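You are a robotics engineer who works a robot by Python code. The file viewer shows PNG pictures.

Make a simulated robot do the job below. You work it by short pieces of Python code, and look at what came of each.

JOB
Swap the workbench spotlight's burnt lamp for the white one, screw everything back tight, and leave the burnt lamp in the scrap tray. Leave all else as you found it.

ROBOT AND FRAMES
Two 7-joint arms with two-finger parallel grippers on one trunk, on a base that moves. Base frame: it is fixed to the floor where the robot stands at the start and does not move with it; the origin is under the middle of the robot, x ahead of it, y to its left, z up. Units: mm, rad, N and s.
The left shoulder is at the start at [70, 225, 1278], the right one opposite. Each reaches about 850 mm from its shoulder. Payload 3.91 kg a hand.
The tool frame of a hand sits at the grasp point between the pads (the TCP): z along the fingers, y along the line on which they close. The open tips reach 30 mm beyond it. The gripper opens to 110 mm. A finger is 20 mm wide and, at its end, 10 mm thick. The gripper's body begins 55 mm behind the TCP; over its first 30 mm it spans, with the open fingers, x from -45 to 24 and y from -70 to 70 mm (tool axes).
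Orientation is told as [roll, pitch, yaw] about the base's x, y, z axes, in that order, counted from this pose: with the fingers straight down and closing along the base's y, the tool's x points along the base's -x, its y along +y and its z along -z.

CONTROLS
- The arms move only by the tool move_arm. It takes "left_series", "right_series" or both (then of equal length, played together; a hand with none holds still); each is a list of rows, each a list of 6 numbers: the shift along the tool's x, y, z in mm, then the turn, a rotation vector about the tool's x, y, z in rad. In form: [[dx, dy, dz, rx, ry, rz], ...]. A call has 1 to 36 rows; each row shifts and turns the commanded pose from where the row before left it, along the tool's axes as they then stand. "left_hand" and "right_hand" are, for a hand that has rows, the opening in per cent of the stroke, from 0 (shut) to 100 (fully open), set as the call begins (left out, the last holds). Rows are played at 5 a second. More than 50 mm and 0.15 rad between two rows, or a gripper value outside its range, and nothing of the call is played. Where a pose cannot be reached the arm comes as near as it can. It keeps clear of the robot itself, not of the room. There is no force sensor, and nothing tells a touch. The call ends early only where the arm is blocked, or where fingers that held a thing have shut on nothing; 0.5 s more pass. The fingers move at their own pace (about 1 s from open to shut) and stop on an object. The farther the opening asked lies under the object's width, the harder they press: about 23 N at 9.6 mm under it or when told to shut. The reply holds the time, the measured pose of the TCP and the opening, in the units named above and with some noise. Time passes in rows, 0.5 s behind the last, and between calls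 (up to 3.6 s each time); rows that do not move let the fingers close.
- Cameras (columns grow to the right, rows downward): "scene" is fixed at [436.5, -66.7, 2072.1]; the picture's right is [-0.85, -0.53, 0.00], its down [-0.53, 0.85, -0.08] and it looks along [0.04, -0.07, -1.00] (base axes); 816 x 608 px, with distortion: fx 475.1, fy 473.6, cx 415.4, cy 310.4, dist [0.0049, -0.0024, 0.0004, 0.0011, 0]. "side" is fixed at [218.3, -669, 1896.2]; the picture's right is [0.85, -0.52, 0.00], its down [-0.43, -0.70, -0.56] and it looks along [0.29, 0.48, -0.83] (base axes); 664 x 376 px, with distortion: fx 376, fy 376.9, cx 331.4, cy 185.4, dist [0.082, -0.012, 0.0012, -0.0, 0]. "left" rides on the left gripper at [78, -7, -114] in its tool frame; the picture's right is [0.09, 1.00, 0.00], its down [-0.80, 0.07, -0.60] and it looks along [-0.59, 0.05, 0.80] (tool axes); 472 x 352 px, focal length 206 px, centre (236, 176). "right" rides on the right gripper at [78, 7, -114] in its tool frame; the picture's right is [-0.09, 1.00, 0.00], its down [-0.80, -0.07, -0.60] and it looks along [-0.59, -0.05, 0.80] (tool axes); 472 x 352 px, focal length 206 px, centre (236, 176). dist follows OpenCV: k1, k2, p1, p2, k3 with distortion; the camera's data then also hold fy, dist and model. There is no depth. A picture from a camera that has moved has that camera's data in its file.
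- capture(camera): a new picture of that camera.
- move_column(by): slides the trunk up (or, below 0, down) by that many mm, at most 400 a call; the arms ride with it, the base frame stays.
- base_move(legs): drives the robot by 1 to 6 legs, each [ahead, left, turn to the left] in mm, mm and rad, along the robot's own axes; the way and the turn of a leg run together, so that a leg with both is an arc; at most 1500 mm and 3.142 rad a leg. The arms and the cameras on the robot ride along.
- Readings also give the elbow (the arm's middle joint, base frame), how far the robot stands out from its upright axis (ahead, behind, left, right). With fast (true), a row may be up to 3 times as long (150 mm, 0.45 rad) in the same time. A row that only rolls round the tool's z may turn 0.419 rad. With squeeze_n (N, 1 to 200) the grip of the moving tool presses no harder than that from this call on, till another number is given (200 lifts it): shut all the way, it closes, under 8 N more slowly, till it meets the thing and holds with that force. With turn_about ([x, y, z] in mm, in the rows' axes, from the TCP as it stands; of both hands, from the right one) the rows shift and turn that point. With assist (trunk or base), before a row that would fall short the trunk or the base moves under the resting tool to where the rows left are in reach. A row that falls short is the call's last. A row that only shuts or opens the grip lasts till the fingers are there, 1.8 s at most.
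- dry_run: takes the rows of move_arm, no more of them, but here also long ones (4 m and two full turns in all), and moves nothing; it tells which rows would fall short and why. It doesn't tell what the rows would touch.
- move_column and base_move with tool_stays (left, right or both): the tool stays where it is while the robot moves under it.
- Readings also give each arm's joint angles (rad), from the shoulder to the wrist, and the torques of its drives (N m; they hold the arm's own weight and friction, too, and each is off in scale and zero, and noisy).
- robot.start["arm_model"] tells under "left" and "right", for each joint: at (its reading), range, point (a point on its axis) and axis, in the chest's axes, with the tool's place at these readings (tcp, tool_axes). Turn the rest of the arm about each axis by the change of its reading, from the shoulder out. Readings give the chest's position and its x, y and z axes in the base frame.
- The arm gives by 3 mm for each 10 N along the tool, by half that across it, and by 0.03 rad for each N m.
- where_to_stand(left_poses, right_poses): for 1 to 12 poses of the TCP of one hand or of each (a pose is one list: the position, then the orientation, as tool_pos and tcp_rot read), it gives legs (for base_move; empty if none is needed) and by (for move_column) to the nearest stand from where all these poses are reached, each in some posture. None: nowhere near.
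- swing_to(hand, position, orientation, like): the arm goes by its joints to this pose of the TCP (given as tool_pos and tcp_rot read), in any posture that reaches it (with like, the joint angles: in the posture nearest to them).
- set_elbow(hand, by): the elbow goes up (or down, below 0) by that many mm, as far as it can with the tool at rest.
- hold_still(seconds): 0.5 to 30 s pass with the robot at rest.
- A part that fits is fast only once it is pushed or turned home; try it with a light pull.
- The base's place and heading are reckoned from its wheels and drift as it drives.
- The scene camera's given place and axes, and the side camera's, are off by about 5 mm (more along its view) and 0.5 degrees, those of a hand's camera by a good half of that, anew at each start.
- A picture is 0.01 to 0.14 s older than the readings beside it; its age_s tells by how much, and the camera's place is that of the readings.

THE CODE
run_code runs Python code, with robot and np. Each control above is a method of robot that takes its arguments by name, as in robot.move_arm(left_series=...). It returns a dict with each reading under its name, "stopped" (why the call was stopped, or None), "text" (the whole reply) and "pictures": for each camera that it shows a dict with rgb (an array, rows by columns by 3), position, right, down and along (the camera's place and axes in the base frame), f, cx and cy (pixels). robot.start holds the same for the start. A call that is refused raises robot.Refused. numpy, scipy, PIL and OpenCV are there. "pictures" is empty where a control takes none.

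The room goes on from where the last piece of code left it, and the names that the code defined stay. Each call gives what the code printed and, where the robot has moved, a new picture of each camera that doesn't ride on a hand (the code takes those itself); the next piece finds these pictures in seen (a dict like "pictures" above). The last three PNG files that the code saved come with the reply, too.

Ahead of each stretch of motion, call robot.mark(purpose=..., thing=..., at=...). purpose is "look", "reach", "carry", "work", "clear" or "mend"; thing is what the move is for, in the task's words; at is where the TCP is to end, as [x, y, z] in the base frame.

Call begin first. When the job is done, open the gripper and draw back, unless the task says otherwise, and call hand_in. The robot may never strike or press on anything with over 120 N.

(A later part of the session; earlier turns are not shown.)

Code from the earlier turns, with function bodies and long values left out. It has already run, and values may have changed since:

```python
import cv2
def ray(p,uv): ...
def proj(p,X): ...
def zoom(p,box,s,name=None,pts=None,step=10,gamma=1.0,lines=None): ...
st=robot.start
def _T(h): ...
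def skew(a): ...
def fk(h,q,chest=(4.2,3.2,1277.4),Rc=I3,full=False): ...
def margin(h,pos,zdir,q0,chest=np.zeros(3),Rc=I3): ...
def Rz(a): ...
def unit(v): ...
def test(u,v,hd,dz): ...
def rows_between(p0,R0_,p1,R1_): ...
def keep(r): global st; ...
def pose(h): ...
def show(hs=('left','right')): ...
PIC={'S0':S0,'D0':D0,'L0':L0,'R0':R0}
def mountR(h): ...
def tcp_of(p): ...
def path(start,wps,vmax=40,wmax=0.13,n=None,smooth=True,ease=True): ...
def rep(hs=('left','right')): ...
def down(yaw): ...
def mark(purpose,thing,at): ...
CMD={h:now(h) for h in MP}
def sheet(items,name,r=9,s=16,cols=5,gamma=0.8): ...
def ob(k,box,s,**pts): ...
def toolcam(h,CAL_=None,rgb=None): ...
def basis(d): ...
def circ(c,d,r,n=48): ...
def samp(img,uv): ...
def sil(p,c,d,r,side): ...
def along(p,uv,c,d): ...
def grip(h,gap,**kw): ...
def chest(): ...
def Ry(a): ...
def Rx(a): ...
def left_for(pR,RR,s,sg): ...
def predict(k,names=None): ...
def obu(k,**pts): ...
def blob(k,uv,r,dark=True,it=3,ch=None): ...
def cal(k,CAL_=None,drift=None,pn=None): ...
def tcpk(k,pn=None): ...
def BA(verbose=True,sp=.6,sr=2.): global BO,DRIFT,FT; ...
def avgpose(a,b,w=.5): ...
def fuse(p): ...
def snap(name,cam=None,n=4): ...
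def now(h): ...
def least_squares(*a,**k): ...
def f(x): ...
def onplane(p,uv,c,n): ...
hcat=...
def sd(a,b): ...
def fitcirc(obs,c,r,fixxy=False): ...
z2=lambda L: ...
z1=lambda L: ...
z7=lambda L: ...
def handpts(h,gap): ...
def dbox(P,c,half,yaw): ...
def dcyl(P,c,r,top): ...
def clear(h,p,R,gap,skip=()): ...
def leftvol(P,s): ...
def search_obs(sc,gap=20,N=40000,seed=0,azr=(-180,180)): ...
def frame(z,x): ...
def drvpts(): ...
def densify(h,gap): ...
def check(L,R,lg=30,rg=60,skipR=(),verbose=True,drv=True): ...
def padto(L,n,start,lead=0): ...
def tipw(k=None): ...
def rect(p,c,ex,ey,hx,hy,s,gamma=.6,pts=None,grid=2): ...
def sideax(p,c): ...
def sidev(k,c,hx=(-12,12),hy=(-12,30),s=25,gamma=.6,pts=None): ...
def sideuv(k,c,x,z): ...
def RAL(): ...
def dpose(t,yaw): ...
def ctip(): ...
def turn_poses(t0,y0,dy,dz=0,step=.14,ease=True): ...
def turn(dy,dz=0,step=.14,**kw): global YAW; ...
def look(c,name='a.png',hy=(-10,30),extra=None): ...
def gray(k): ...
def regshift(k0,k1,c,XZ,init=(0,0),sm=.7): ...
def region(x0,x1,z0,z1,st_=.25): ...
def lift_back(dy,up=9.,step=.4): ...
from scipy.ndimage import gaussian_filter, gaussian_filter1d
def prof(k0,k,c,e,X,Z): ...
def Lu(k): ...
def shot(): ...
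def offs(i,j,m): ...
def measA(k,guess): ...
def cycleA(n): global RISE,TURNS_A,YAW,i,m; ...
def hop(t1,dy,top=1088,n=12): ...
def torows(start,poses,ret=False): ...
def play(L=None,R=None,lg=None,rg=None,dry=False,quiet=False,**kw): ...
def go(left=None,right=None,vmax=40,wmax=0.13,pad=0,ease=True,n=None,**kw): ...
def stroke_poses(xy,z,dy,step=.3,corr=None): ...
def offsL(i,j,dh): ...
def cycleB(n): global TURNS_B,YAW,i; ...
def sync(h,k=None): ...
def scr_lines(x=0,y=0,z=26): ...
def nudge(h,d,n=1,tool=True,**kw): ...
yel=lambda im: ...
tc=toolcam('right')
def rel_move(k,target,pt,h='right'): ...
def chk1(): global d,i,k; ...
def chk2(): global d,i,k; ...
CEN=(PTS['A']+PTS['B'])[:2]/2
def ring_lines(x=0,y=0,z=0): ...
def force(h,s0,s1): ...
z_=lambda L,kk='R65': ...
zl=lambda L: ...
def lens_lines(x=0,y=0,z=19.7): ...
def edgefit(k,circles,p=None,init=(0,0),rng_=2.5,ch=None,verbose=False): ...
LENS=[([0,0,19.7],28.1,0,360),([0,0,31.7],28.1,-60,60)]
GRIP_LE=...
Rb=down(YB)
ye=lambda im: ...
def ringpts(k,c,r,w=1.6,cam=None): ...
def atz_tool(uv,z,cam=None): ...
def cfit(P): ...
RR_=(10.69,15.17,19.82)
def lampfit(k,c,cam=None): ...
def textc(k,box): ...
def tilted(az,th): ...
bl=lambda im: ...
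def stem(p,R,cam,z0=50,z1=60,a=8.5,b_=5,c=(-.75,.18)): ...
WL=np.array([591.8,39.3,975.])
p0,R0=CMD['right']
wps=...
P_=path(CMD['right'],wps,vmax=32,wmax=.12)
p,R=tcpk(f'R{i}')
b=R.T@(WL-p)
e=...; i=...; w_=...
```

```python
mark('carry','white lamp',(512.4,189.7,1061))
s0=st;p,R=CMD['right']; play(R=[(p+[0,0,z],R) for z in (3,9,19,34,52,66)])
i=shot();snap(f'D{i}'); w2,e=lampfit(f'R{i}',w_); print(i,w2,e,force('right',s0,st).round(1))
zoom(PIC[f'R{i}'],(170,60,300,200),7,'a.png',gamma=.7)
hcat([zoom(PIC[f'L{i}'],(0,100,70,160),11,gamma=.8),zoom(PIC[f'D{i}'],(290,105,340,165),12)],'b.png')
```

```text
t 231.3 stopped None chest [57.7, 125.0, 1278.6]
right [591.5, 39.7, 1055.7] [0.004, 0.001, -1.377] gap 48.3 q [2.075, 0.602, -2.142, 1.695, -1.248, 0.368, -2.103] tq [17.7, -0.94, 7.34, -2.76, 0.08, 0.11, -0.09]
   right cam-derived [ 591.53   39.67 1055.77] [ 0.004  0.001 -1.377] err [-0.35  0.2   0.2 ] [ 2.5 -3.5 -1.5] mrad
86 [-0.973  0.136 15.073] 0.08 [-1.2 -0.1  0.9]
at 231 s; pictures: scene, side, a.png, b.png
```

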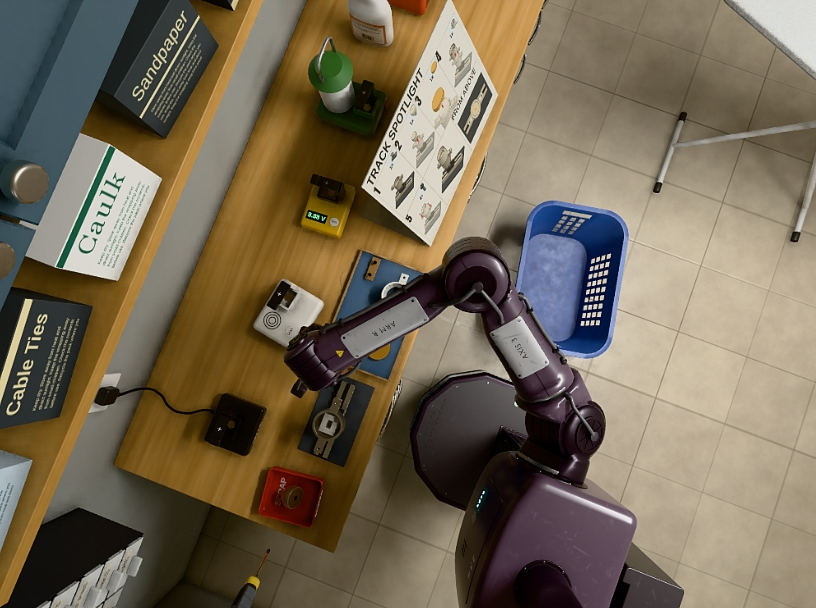

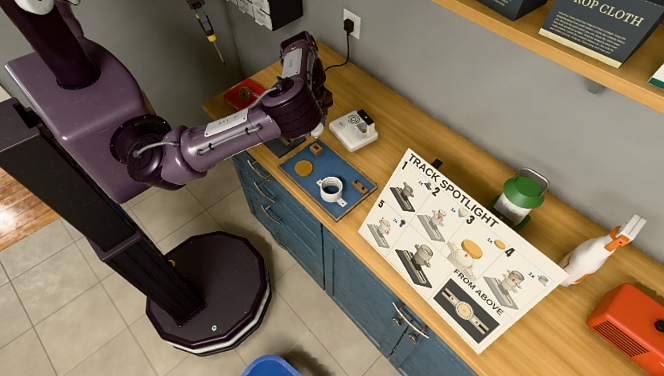

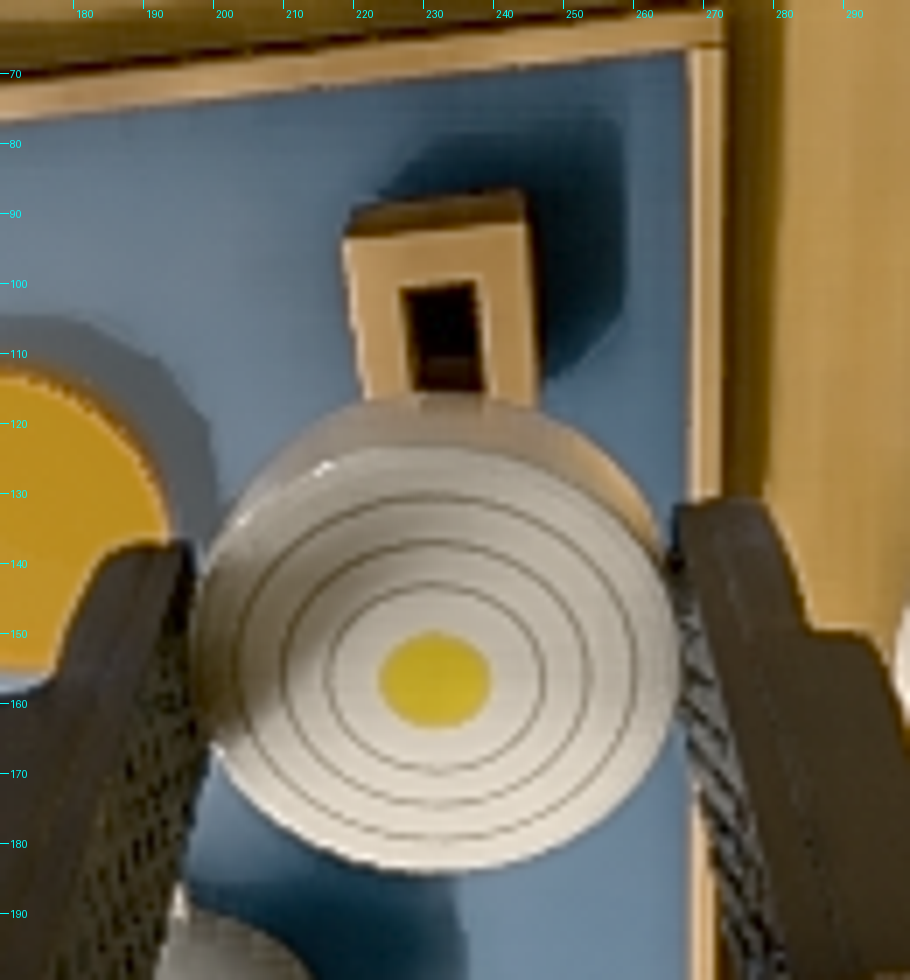

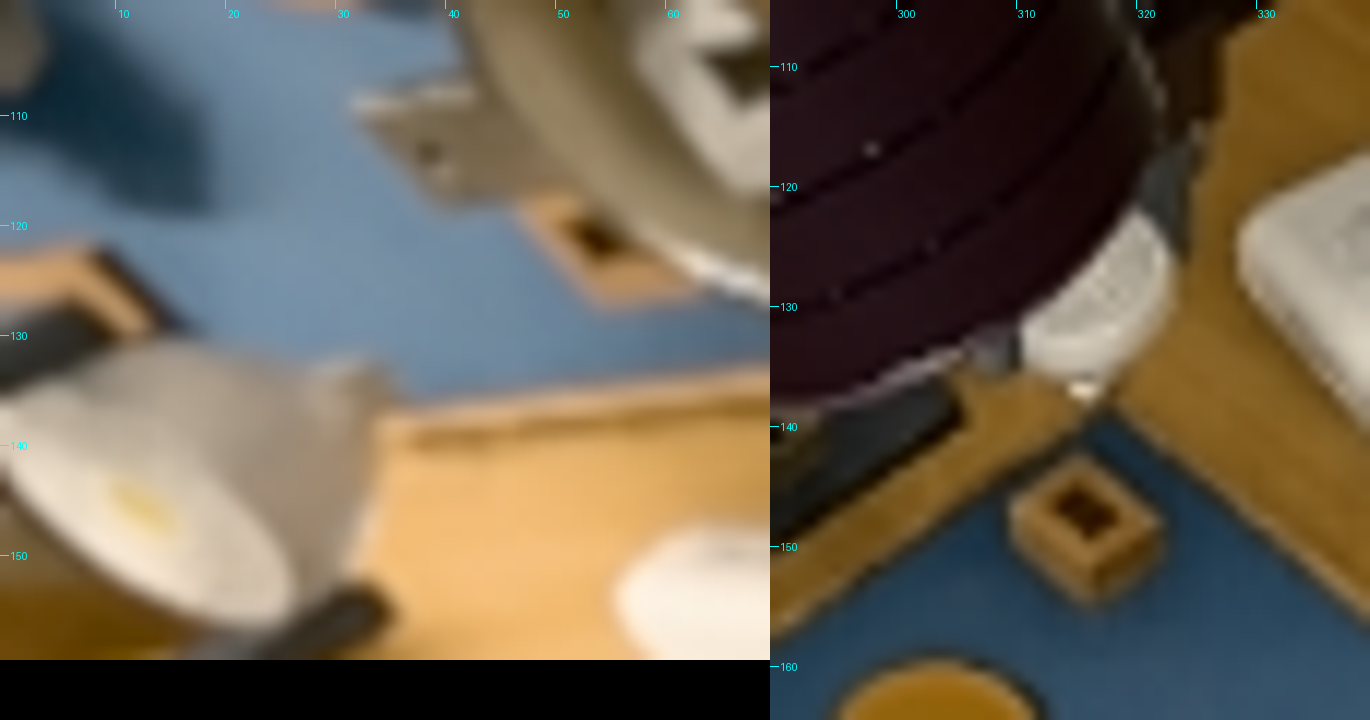

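```python
def lampfit5(k,c):
    c,_=lampfit(k,c); U=[ringpts(k,c,r) for r in RR_]; RY=[[ray(tc,u) for u in uv] for uv in U]; O=RY[0][0][0]; Ds=[np.array([d for o,d in ry]) for ry in RY]
    def f(x):
        n=np.array([x[3],x[4],1.]); n/=np.linalg.norm(n)
        return np.concatenate([np.linalg.norm(O+D*(((x[:3]-O)@n)/(D@n))[:,None]-x[:3],axis=1)-r for D,r in zip(Ds,RR_)])
    s=least_squares(f,np.r_[c,0,0],loss='soft_l1',f_scale=.1); return s.x.round(4)
for k in ('R75','R76','R78','R79','R84','R85','R86'): print(k,lampfit5(k,(-.8,.2,15.5)))
p0=CMD['right'][0]
wps=[(np.array([565,95,1112.]),Rb),(np.array([512.8,191.3,1118.]),Rb),(np.array([512.8,191.3,1088.]),Rb)]
P_=path(CMD['right'],wps,vmax=22)
print([p.round().tolist() for p,R in P_])
play(R=P_)
i=shot();print(i,lampfit5(f'R{i}',w_))
hcat([zoom(PIC[k],(170,30,300,205),5,gamma=.7) for k in ('R78',f'R{i}')],'a.png')
hcat([zoom(PIC[f'L{j}'],(0,70,100,160),8,gamma=.7) for j in (78,i)],'b.png')
```

```text
R75 [-0.596  0.25  16.382 -0.004  0.002]
R76 [-0.756  0.189 15.733 -0.002  0.001]
R78 [-0.748  0.177 15.692 -0.001  0.001]
R79 [-0.771  0.176 15.727 -0.001  0.002]
R84 [-0.636  0.262 16.084  0.001  0.003]
R85 [-0.912  0.134 14.964  0.003  0.005]
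R86 [-0.897  0.136 14.941  0.003  0.005]
[[590.0, 44.0, 1060.0], [585.0, 54.0, 1070.0], [578.0, 67.0, 1084.0], [572.0, 81.0, 1097.0], [565.0, 94.0, 1109.0], [556.0, 111.0, 1113.0], [547.0, 128.0, 1114.0], [537.0, 146.0, 1115.0], [528.0, 163.0, 1116.0], [519.0, 181.0, 1117.0], [513.0, 190.0, 1109.0], [513.0, 191.0, 1095.0], [513.0, 191.0, 1088.0]]
t 234.3 stopped None chest [56.4, 125.3, 1277.5]
right [510.5, 191.4, 1087.9] [0.0, 0.006, -1.376] gap 48.3 q [2.149, 0.229, -2.033, 1.721, -1.164, 0.503, -1.674] tq [17.68, 2.62, 7.21, -3.93, 0.06, 0.26, -0.01]
   right cam-derived [ 510.84  190.65 1087.72] [ 0.001  0.005 -1.376] err [-1.99 -0.66 -0.27] [ 5.7  0.4 -0.7] mrad
87 [-0.905  0.136 14.951  0.003  0.005]
at 234 s; pictures: scene, side, a.png, b.png
```

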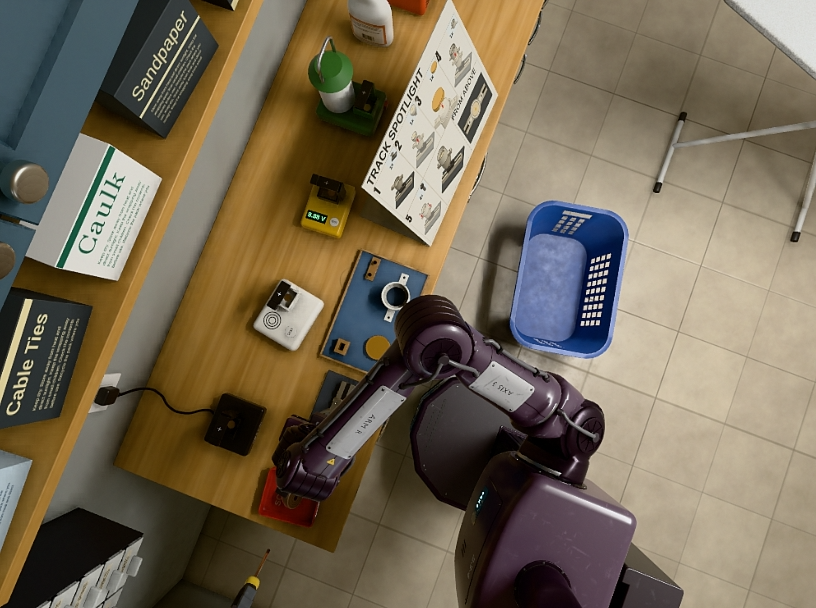

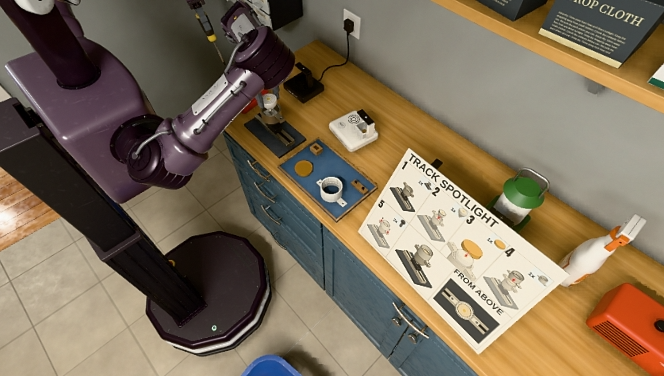

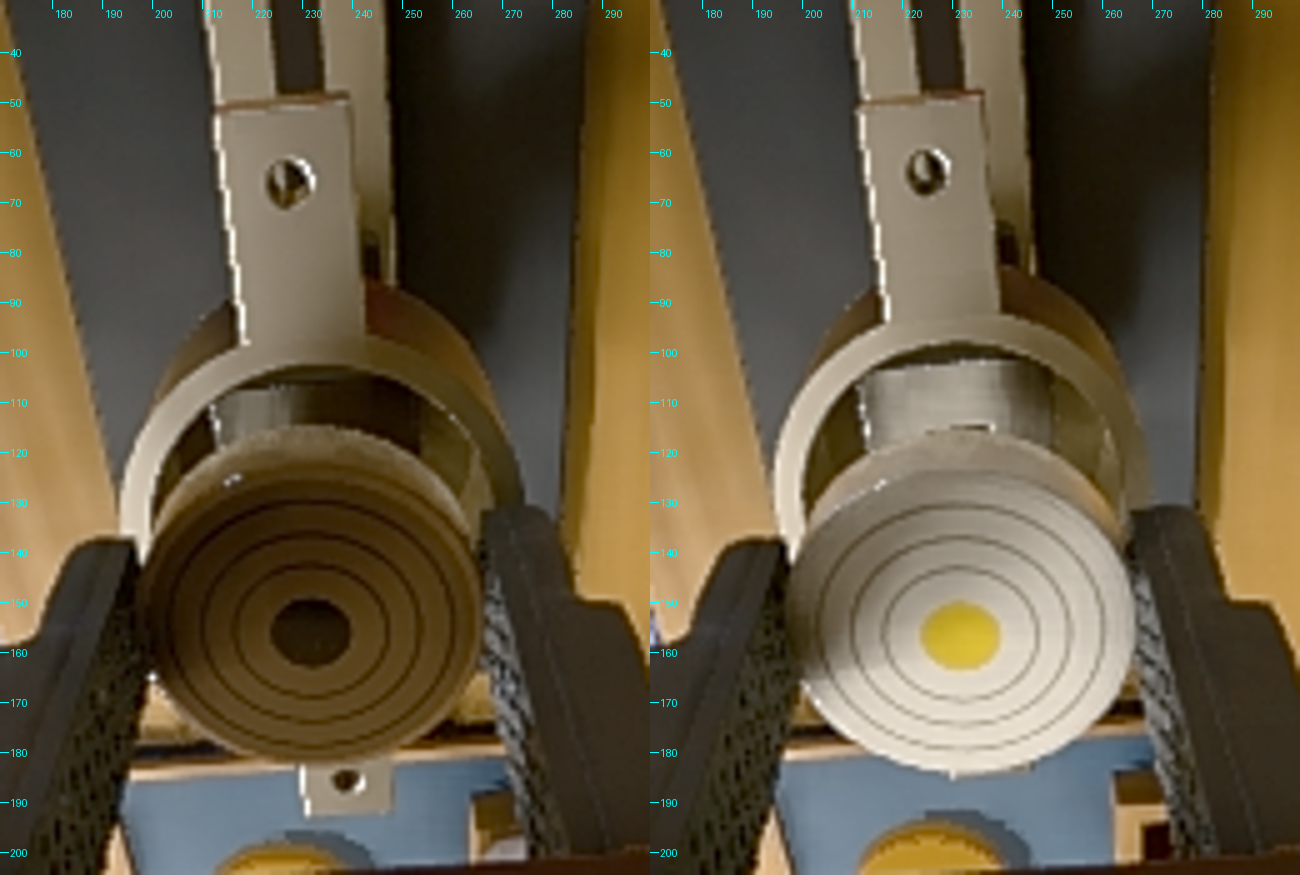

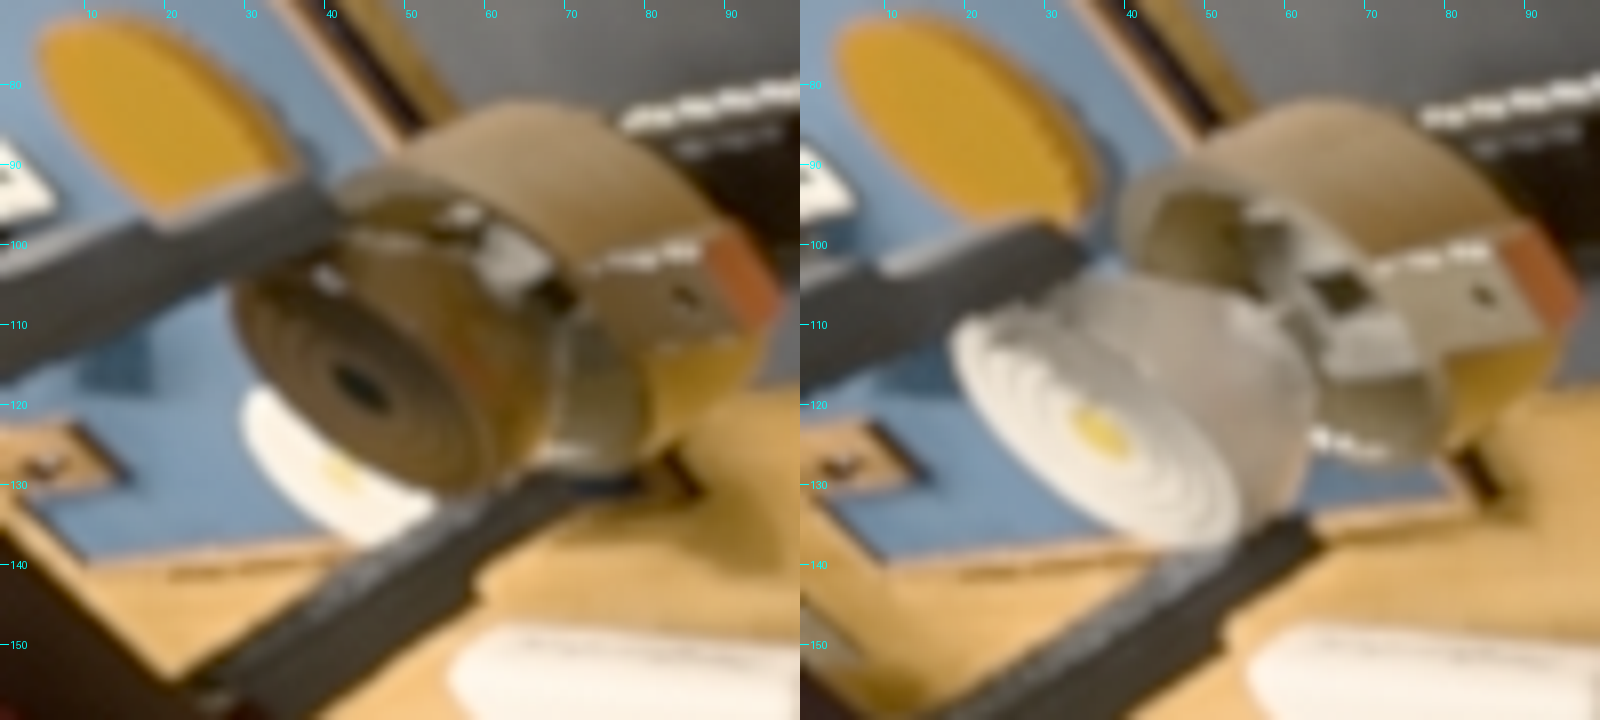

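```python
def edgepts(k,P,N,w=1.5,cam=None):
    cam=cam or tc; im=PIC[k]['rgb'].astype(float); g=gaussian_filter(im.mean(2),.5); out=[];q=[]
    t=np.arange(-w,w+.01,.1)
    for p_,n in zip(P,N):
        uv=proj(cam,p_+np.outer(t,n)); d=np.abs(np.gradient(samp(g,uv))); wt=np.clip(d-.6*d.max(),0,None)+1e-9
        out.append((uv*wt[:,None]).sum(0)/wt.sum()); q.append(d.max())
    return np.array(out),np.array(q)
HP=dict(ri=27.,ro=32.,hw=8.,le=59.)
def housefit(k,c0=None,free=(),show=False):
    """pose of the housing's top plane in the world frame of picture k; returns centre in tool frame and yaw rel. to the tool"""
    cam=cal(k); p,R=tcpk(k); x=np.r_[CEN[:2],1028,0.2] if c0 is None else np.array(c0,float); H=dict(HP)
    for it in range(3):
        Q=Rz(x[3]); c=x[:3]; F=[]
        a=np.radians(np.r_[5:50:3,75:106:3,130:176:3]); n=np.c_[np.cos(a),np.sin(a),0*a]@Q.T; F.append(('ri',edgepts(k,c+n*H['ri'],n,cam=cam)))
        a=np.radians(np.r_[5:35:3,145:176:3]); n=np.c_[np.cos(a),np.sin(a),0*a]@Q.T; F.append(('ro',edgepts(k,c+n*H['ro'],n,cam=cam)))
        y=np.arange(36,57,1.5)
        for s in (1,-1): F.append(('hw',edgepts(k,c+np.c_[0*y+s*H['hw'],y,0*y]@Q.T,np.tile(Q[:,0],(len(y),1)),cam=cam)))
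        y=np.arange(-6,6.1,1); F.append(('le',edgepts(k,c+np.c_[y,0*y+H['le'],0*y]@Q.T,np.tile(Q[:,1],(len(y),1)),cam=cam)))
        RY=[(n_,np.array([ray(cam,u)[1] for u in uv])) for n_,(uv,q) in F]; O=cam['position']
        def f(v):
            h=dict(H); h.update(zip(free,v[4:])); r=[]
            for n_,D in RY:
                X=((O+D*((v[2]-O[2])/D[:,2])[:,None])-v[:3])@Rz(v[3])
                r.append((np.linalg.norm(X[:,:2],axis=1) if n_[0]=='r' else np.abs(X[:,0]) if n_=='hw' else X[:,1])-h[n_])
            return np.r_[np.concatenate(r),(v[2]-1028)*(30 if free else .3),(v[3]-.2)*10]
        s=least_squares(f,np.r_[x,[H[n_] for n_ in free]],loss='soft_l1',f_scale=.15); x=s.x[:4]; H.update(zip(free,s.x[4:]))
    if show: zoom(PIC[k],(170,30,300,150),8,'c.png',gamma=.7,pts=np.concatenate([uv for _,(uv,q) in F]))
    if free: print({a:round(float(v),2) for a,v in H.items()})
    return x,R.T@(x[:3]-p),round(float(np.std(s.fun)),2)
for k in ('R78','R79','R87'): print(k,housefit(k,free=('ri','ro','hw','le'),show=True))
```

```text
{'ri': 28.04, 'ro': 32.95, 'hw': 8.79, 'le': 61.22}
R78 (array([ 512.208,  189.925, 1028.   ,    0.203]), array([-1.008,  1.586, 45.745]), 0.23)
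{'ri': 27.6, 'ro': 32.86, 'hw': 8.92, 'le': 60.51}
R79 (array([ 511.863,  190.865, 1028.   ,    0.208]), array([-0.642,  1.042, 92.645]), 0.23)
{'ri': 27.96, 'ro': 32.8, 'hw': 8.86, 'le': 61.11}
R87 (array([ 510.86 ,  189.217, 1028.   ,    0.204]), array([-1.721, -0.318, 59.712]), 0.29)
at 234 s; pictures: c.png
```

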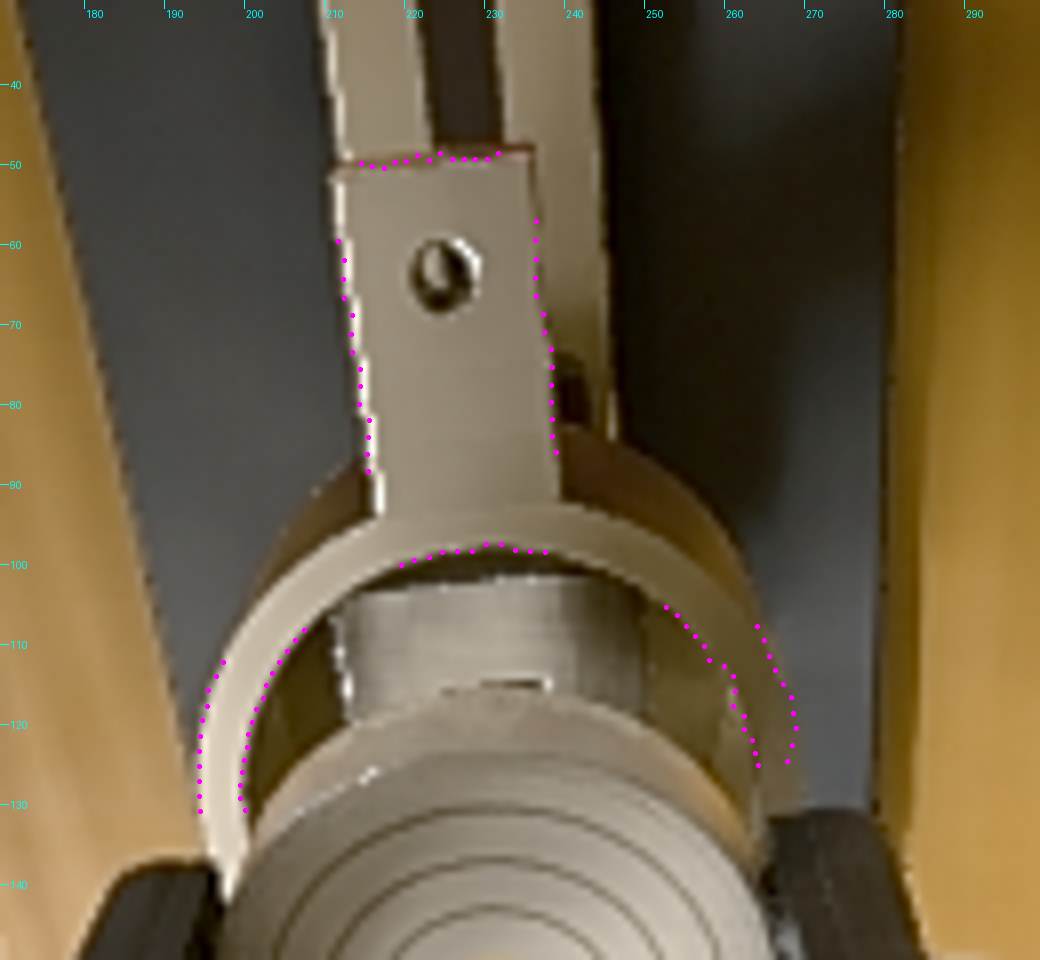

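```python
HP.update(ri=27.9,ro=32.9,hw=8.9,le=61.0)
for k,c in (('R74',(.4,-1.3,27.6)),('R75',(-.5,.2,16.2)),('R76',w_),('R77',w_),('R78',w_),('R79',w_),('R87',w_)):
    x,t,e=housefit(k); p,R=tcpk(k); l=lampfit5(k,c); top=p+R@l[:3]; end=p+R@(l[:3]+44*np.array([l[3],l[4],1]))
    print(k,x.round(3),e,'top-housing (tool xy)',(R.T@((top-x[:3])*[1,1,0]))[:2].round(2),'end',(R.T@((end-x[:3])*[1,1,0]))[:2].round(2),'h',round(top[2]-x[2],2))
```

```text
R74 [ 512.333  189.068 1027.628    0.203] 0.4 top-housing (tool xy) [-0.17  0.11] end [-0.41  0.24] h 18.65
R75 [ 511.696  189.237 1026.141    0.204] 0.34 top-housing (tool xy) [0.15 0.04] end [0.05 0.27] h 19.62
R76 [ 511.372  189.657 1026.682    0.199] 0.42 top-housing (tool xy) [0.05 0.21] end [-0.08  0.34] h 19.28
R77 [ 511.85   189.809 1025.941    0.2  ] 0.48 top-housing (tool xy) [ 0.3  -0.28] end [ 0.18 -0.11] h 21.98
R78 [ 512.164  190.126 1028.101    0.203] 0.23 top-housing (tool xy) [ 0.07 -1.41] end [ 0.02 -1.34] h 29.95
R79 [ 511.961  190.414 1027.498    0.208] 0.24 top-housing (tool xy) [ 0.47 -0.95] end [ 0.35 -0.83] h 77.42
R87 [ 510.839  189.229 1027.751    0.204] 0.3 top-housing (tool xy) [0.57 0.43] end [0.95 0.68] h 45.01
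at 234 s; pictures: none, as the robot has not moved
```

```python
def lampoff(k,c=None):
    x,t,e=housefit(k); p,R=tcpk(k); l=lampfit5(k,w_ if c is None else c); top=p+R@l[:3]; end=p+R@(l[:3]+44*np.array([l[3],l[4],1]))
    o=(R.T@((end-x[:3])*[1,1,0]))[:2]
    print(k,x.round(3),e,'top',(R.T@((top-x[:3])*[1,1,0]))[:2].round(2),'end',o.round(2),'h',round(top[2]-x[2],2),'top z',top[2].round(2),'in hand',l); return o
nudge('right',(-0.8,-0.3,11.5),n=2)
i=shot(); o=lampoff(f'R{i}'); s0=st
hcat([zoom(PIC[k],(170,30,300,205),5,gamma=.7) for k in ('R78',f'R{i}')],'a.png')
```

```text
t 235.3 stopped None chest [56.4, 125.4, 1277.5]
right [511.6, 190.8, 1075.9] [0.0, 0.006, -1.376] gap 48.3 q [2.128, 0.23, -2.04, 1.726, -1.152, 0.48, -1.669] tq [17.53, 2.62, 6.81, -3.96, 0.02, 0.21, -0.04]
   right cam-derived [ 511.55  190.37 1076.23] [ 0.     0.005 -1.376] err [-1.15 -0.09 -0.26] [ 5.5  1.  -1. ] mrad
R88 [ 512.19   189.938 1026.634    0.203] 0.24 top [-0.29 -0.4 ] end [ 0.08 -0.18] h 34.63 top z 1061.27 in hand [-0.911  0.138 14.963  0.003  0.005]
at 235 s; pictures: scene, side, a.png
```

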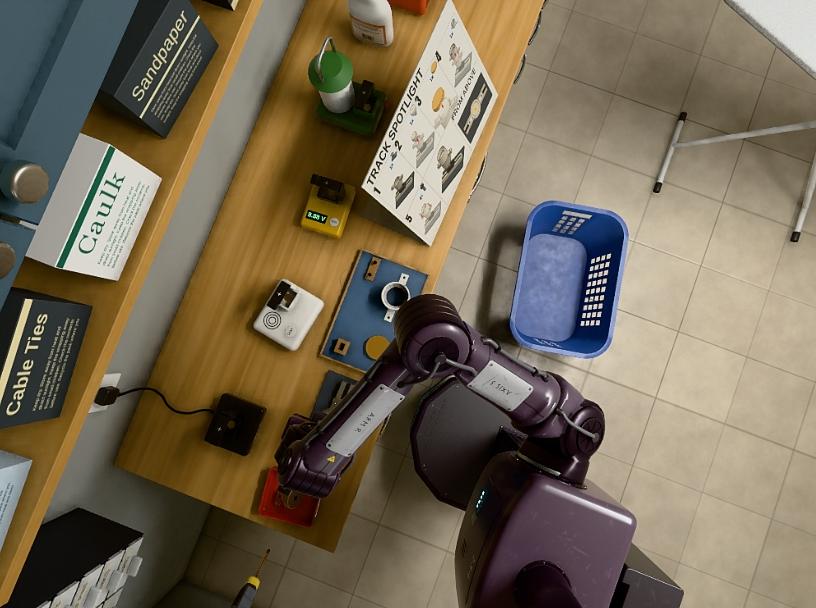

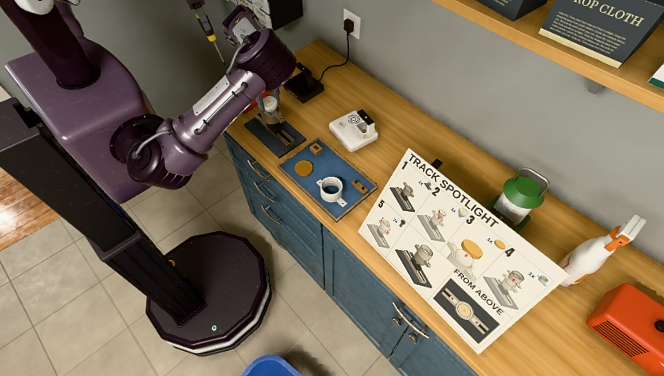

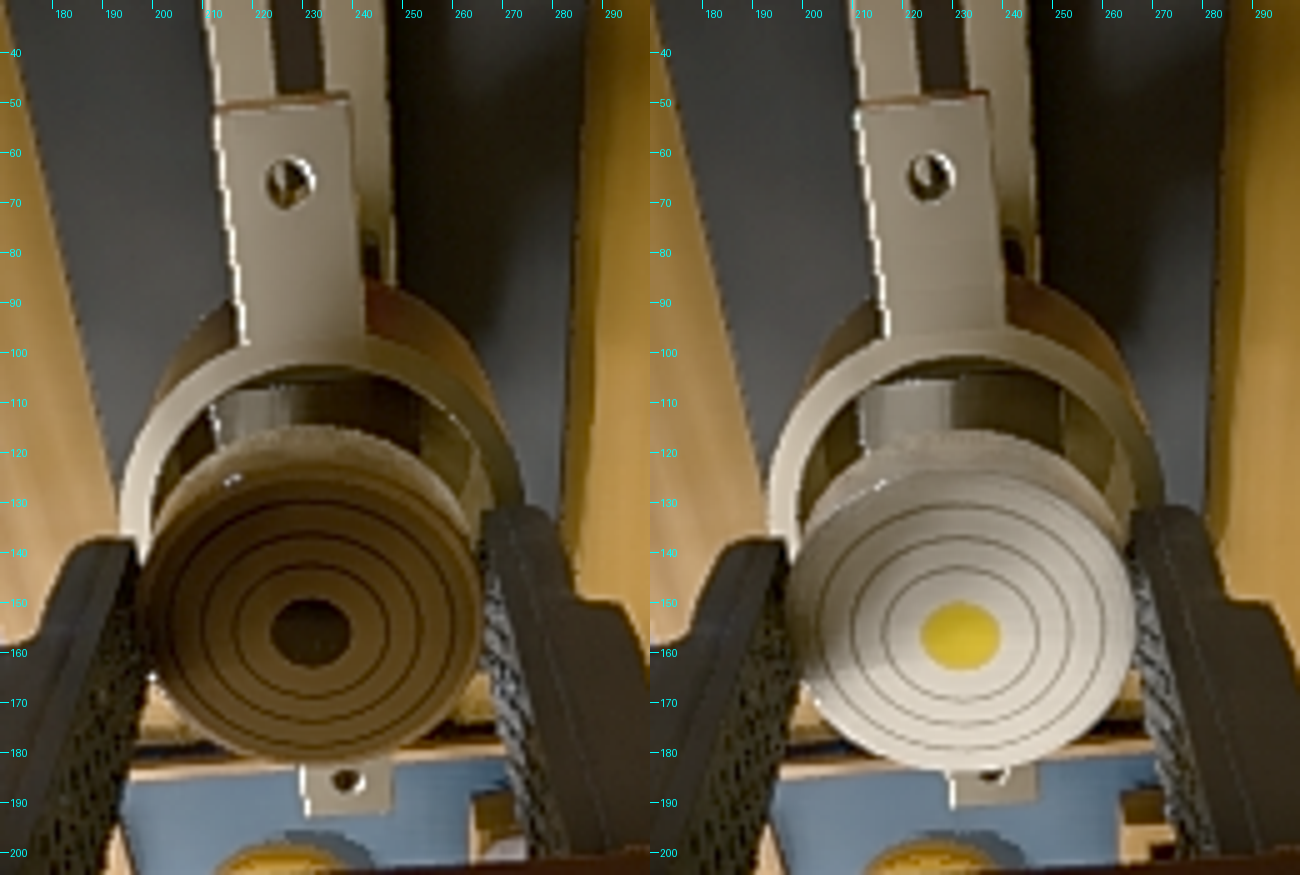

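```python
mark('work','white lamp',(512.2,190.2,1061))
nudge('right',(0,0.3,8),n=3)
i=shot(); o=lampoff(f'R{i}'); e=now('right')[0]-CMD['right'][0]; print(force('right',s0,st).round(1),e)
l=lampfit5(f'R{i}',w_)
if e[2]<1.3 and abs(l[2]-14.95)<.4 and abs(l[3]-.003)<.01:
    p,R=CMD['right']; d=R@[-o[0]*.7,(.2-o[1])*.7,0]
    play(R=[(p+d+[0,0,-z],R) for z in (3.5,6.5,8.5,10)])
    i=shot(); o=lampoff(f'R{i}'); print(force('right',s0,st).round(1))
hcat([zoom(PIC[k],(170,30,300,205),5,gamma=.7) for k in ('R76',f'R{i}')],'a.png')
hcat([zoom(PIC[f'L{j}'],(20,70,110,150),8,gamma=.7) for j in (76,i)],'b.png')
```

```text
t 236.2 stopped None chest [56.5, 125.3, 1277.5]
right [511.0, 189.9, 1068.4] [0.0, 0.006, -1.376] gap 48.3 q [2.114, 0.229, -2.047, 1.73, -1.143, 0.463, -1.663] tq [17.02, 2.03, 7.34, -3.87, 0.1, 0.14, 0.09]
   right cam-derived [ 511.11  189.77 1068.68] [ 0.002  0.006 -1.376] err [-1.89 -0.74  0.18] [ 6.4 -0.2 -0.7] mrad
R89 [ 511.847  190.106 1026.858    0.203] 0.33 top [-1.01 -0.63] end [-0.61 -0.35] h 26.85 top z 1053.7 in hand [-0.909  0.137 14.966  0.003  0.005]
[-0.  -0.6  0.6] [-1.886 -0.744  0.185]
t 237.1 stopped None chest [56.3, 125.5, 1277.5]
right [511.1, 190.4, 1060.9] [-0.001, 0.004, -1.376] gap 48.3 q [2.098, 0.222, -2.054, 1.723, -1.134, 0.45, -1.665] tq [15.41, 2.03, 5.37, -3.16, -0.08, -0.11, -0.14]
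   right cam-derived [ 511.46  190.75 1060.89] [-0.001  0.004 -1.376] err [-1.85 -0.23  2.4 ] [ 4.3  2.  -1.1] mrad
R90 [ 511.374  189.767 1026.079    0.201] 0.41 top [0.12 0.4 ] end [0.42 0.54] h 19.84 top z 1045.91 in hand [-0.897  0.142 14.97   0.003  0.004]
[-1.4  0.1  6.1]
at 237 s; pictures: scene, side, a.png, b.png
```

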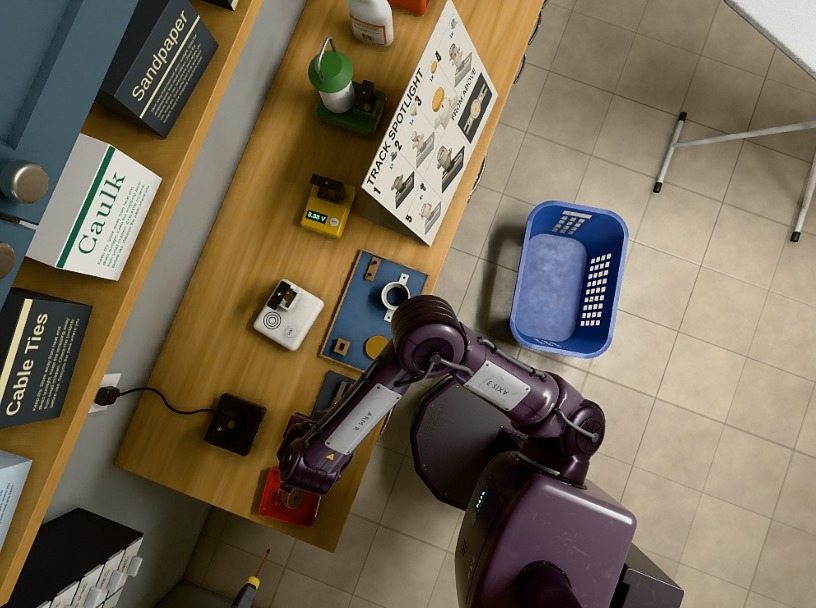

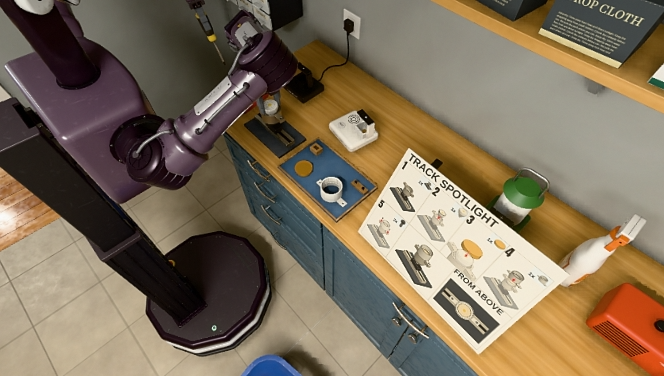

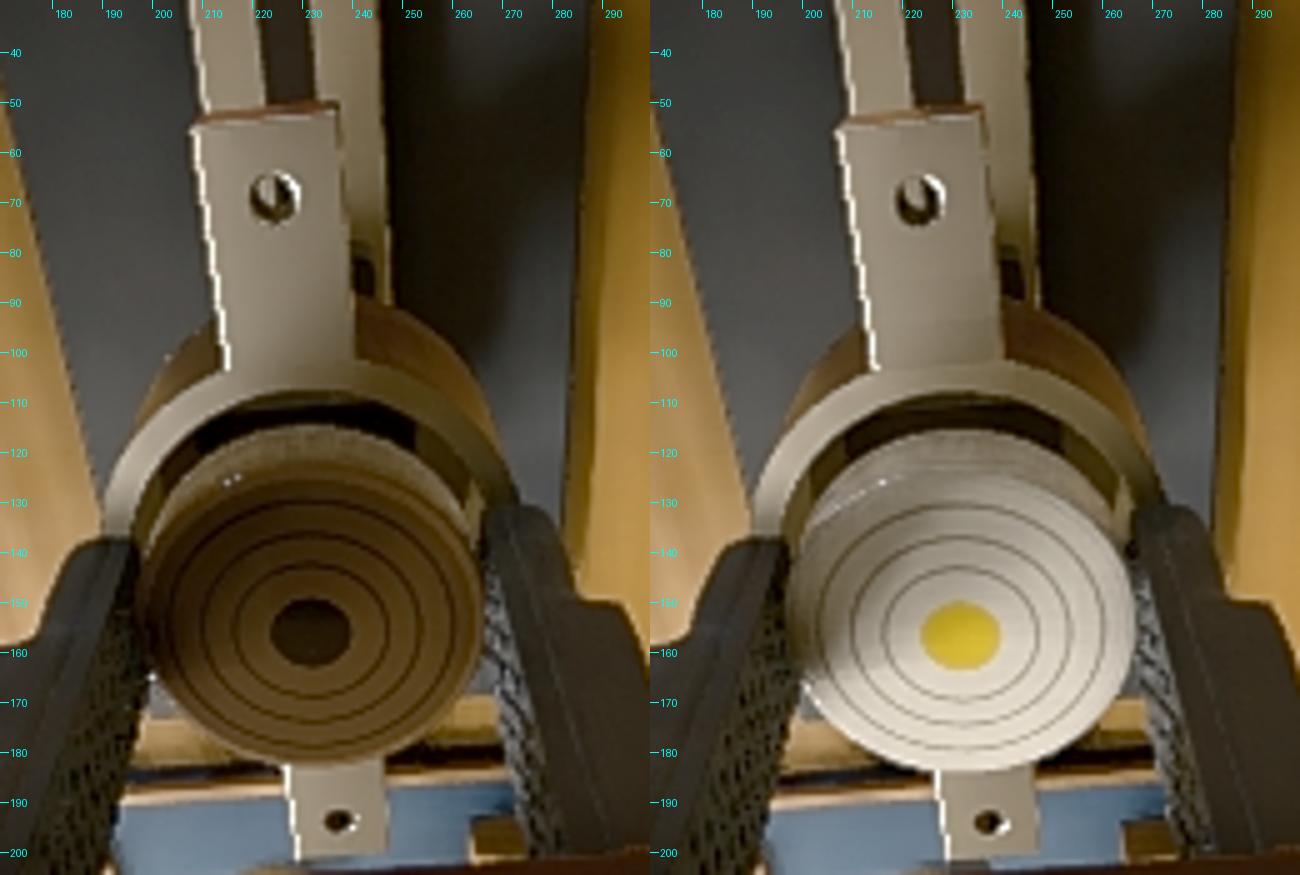

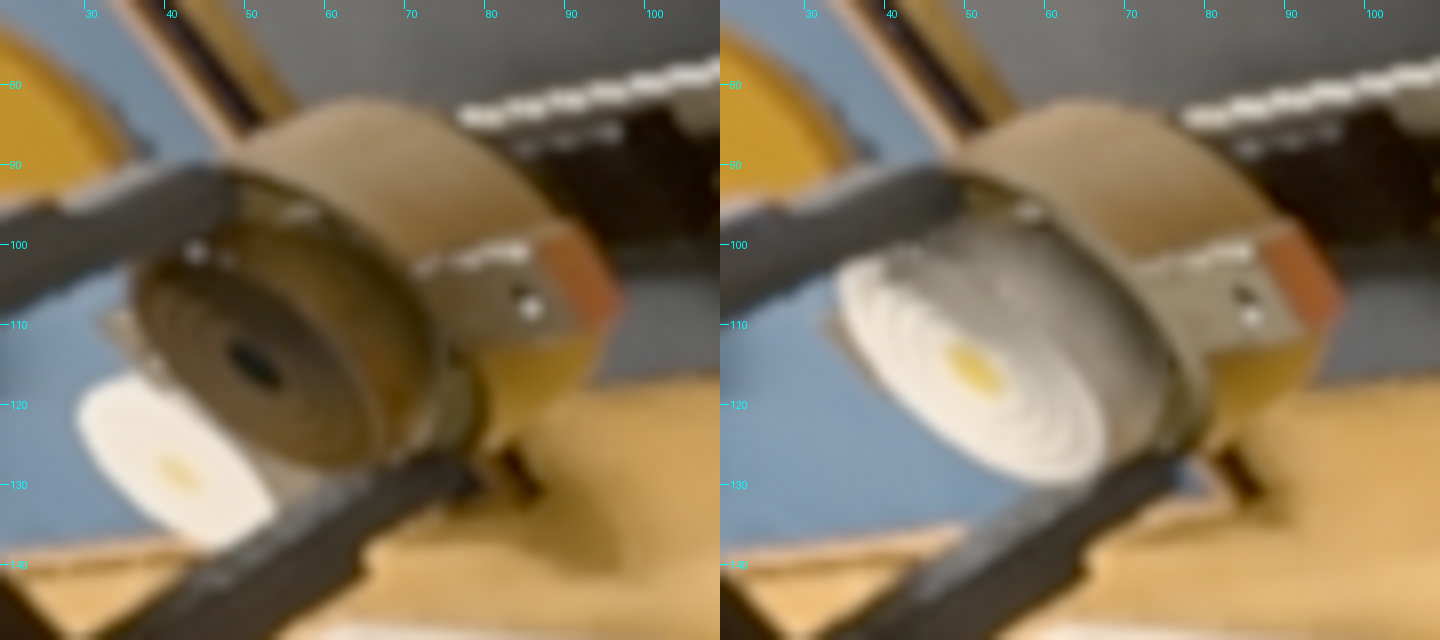

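```python
def shiftof(k0,k1,box,mode=cv2.MOTION_TRANSLATION):
    g=[gaussian_filter(np.log(PIC[k]['rgb'].astype(float).mean(2)+15),.6).astype(np.float32) for k in (k0,k1)]
    T=g[0][box[1]:box[3],box[0]:box[2]]; W=np.array([[1,0,box[0]],[0,1,box[1]]],np.float32)
    cc,W=cv2.findTransformECC(T,g[1],W,mode,(3,100,1e-6),None,1); return (W[:,2]-box[:2]).round(2),round(cc,3)
EARA=(224,187,252,203)
nudge('right',(0,0,3),n=2)
i=shot(); o=lampoff(f'R{i}'); print(force('right',s0,st).round(1),shiftof('R90',f'R{i}',EARA),shiftof('R76',f'R{i}',EARA))
nudge('right',(0,0,-6.7),n=3)
i=shot(); o=lampoff(f'R{i}'); print(force('right',s0,st).round(1),shiftof('R90',f'R{i}',EARA),shiftof('R76','R77',EARA))
```

```text
t 237.6 stopped None chest [55.4, 124.6, 1276.9]
right [511.1, 190.4, 1060.9] [-0.001, 0.006, -1.376] gap 48.3 q [2.094, 0.22, -2.056, 1.716, -1.134, 0.452, -1.669] tq [12.61, 1.15, 4.11, -2.24, 0.22, -0.11, -0.05]
   right cam-derived [ 511.45  190.72 1060.87] [-0.001  0.005 -1.376] err [-1.86 -0.26  5.38] [ 5.4  2.2 -1.1] mrad
R91 [ 511.597  189.675 1026.456    0.201] 0.47 top [0.3  0.19] end [0.48 0.3 ] h 19.45 top z 1045.91 in hand [-0.841  0.142 14.959 -0.001  0.004]
[-1.3 -1.2 13.1] (array([0.32, 0.43]), 0.965) (array([0.34, 0.6 ]), 0.953)
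t 238.4 stopped None chest [57.3, 124.7, 1277.4]
right [511.2, 190.4, 1060.9] [-0.001, 0.004, -1.375] gap 48.3 q [2.096, 0.223, -2.054, 1.721, -1.134, 0.452, -1.667] tq [19.0, 3.61, 7.74, -3.87, -0.28, -0.06, -0.12]
   right cam-derived [ 511.55  190.73 1060.87] [-0.001  0.004 -1.376] err [-1.76 -0.26 -1.32] [ 4.4  2.6 -0.5] mrad
R92 [ 511.738  189.735 1026.694    0.203] 0.47 top [0.24 0.13] end [0.37 0.21] h 19.21 top z 1045.91 in hand [-0.833  0.14  14.959 -0.001  0.003]
[-1.   1.  -3.5] (array([0.32, 0.45]), 0.964) (array([ 0.62, -1.91]), 0.963)
at 238 s; pictures: scene, side
```

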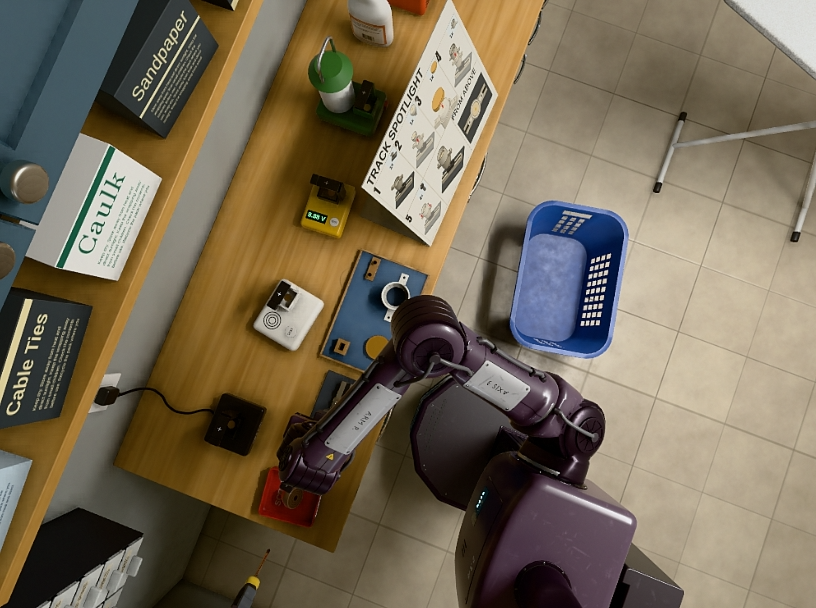

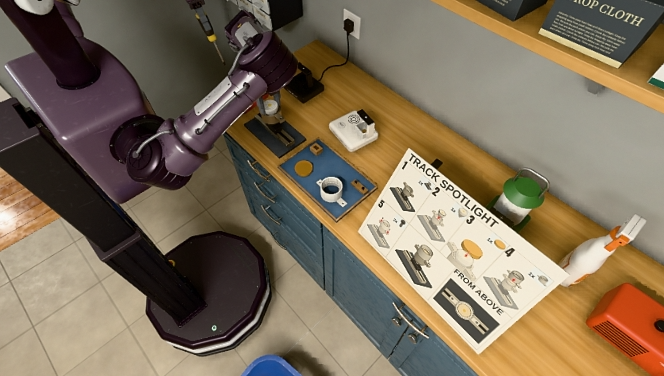

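```python
mark('clear','white lamp',(513,190,1095))
nudge('right',(0,0,1.0),rg=70)
i=shot(); LAMP_IN=f'R{i}'; print(st['right_finger_gap']); o=lampoff(f'R{i}')
for k in ('R72','R73',GRIP_LE): 
    d=edgefit(k,LENS); p,R=tcpk(k); print(k,d,(p+R@[d[0],d[1],19.7]).round(2))
if st['right_finger_gap']>53:
    p0=CMD['right'][0]
    wps=[(p0+[0,0,38],Rb),(np.array([517,75,1094.]),Rb),(np.array([519,-5.4,1015.]),Rb),(np.array([519,-5.4,965.]),Rb)]
    P_=path(CMD['right'],wps,vmax=26); print([p.round().tolist() for p,R in P_])
    mark('reach','amber lens',(518.5,-6,953.5))
    play(R=P_)
    i=shot();snap(f'S{i}');snap(f'D{i}');print(i)
    p,R=tcpk(f'R{i}'); dz=p[2]-953.3; d=edgefit(f'R{i}',[([0,0,19.7+dz],28.1,0,360),([0,0,31.7+dz],28.1,-60,60)]); print(d,dz)
    zoom(PIC[f'R{i}'],(150,70,320,200),6,'a.png',lines=lens_lines(d[0],d[1],19.7+dz))
    hcat([zoom(PIC[f'L{j}'],(20,70,110,150),8,gamma=.7) for j in (71,i)],'b.png')
```

```text
t 239.8 stopped None chest [57.7, 124.6, 1277.7]
right [512.3, 190.6, 1061.8] [-0.003, 0.002, -1.375] gap 70.6 q [2.094, 0.22, -2.054, 1.717, -1.136, 0.454, -1.665] tq [17.31, 2.19, 6.53, -2.79, 0.13, 0.13, 0.02]
   right cam-derived [ 511.86  190.63 1061.45] [-0.003  0.003 -1.376] err [-1.45 -0.35  0.26] [ 2.9  3.3 -1. ] mrad
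70.6
R93 [ 511.702  189.387 1027.83     0.202] 0.36 top [-0.12  0.02] end [-0.26  0.15] h 18.1 top z 1045.93 in hand [-1.357 -0.34  15.515 -0.006  0.005]
R72 [0.348 0.117] [518.55  -5.56 933.57]
R73 [-0.244 -0.218] [519.    -4.75 933.41]
R68 [0.196 0.337] [ 512.43  189.68 1050.02]
[[513.0, 191.0, 1070.0], [513.0, 190.0, 1087.0], [514.0, 178.0, 1098.0], [514.0, 155.0, 1098.0], [515.0, 131.0, 1096.0], [516.0, 107.0, 1095.0], [517.0, 83.0, 1093.0], [517.0, 63.0, 1083.0], [518.0, 46.0, 1066.0], [518.0, 29.0, 1049.0], [519.0, 12.0, 1032.0], [519.0, -2.0, 1014.0], [519.0, -5.0, 991.0], [519.0, -5.0, 973.0], [519.0, -5.0, 965.0]]
t 243.8 stopped None chest [57.2, 123.8, 1277.4]
right [517.6, -4.8, 963.9] [-0.003, 0.004, -1.375] gap 70.6 q [1.95, 0.813, -2.213, 1.977, -1.136, 0.099, -2.037] tq [15.85, -1.55, 7.56, -0.91, -0.06, 0.32, 0.0]
   right cam-derived [518.2   -5.19 964.26] [-0.003  0.004 -1.376] err [-0.83  0.21 -0.72] [ 3.7  4.1 -0.9] mrad
94
[0.48  0.406] 10.955077316515371
at 244 s; pictures: scene, side, a.png, b.png
```

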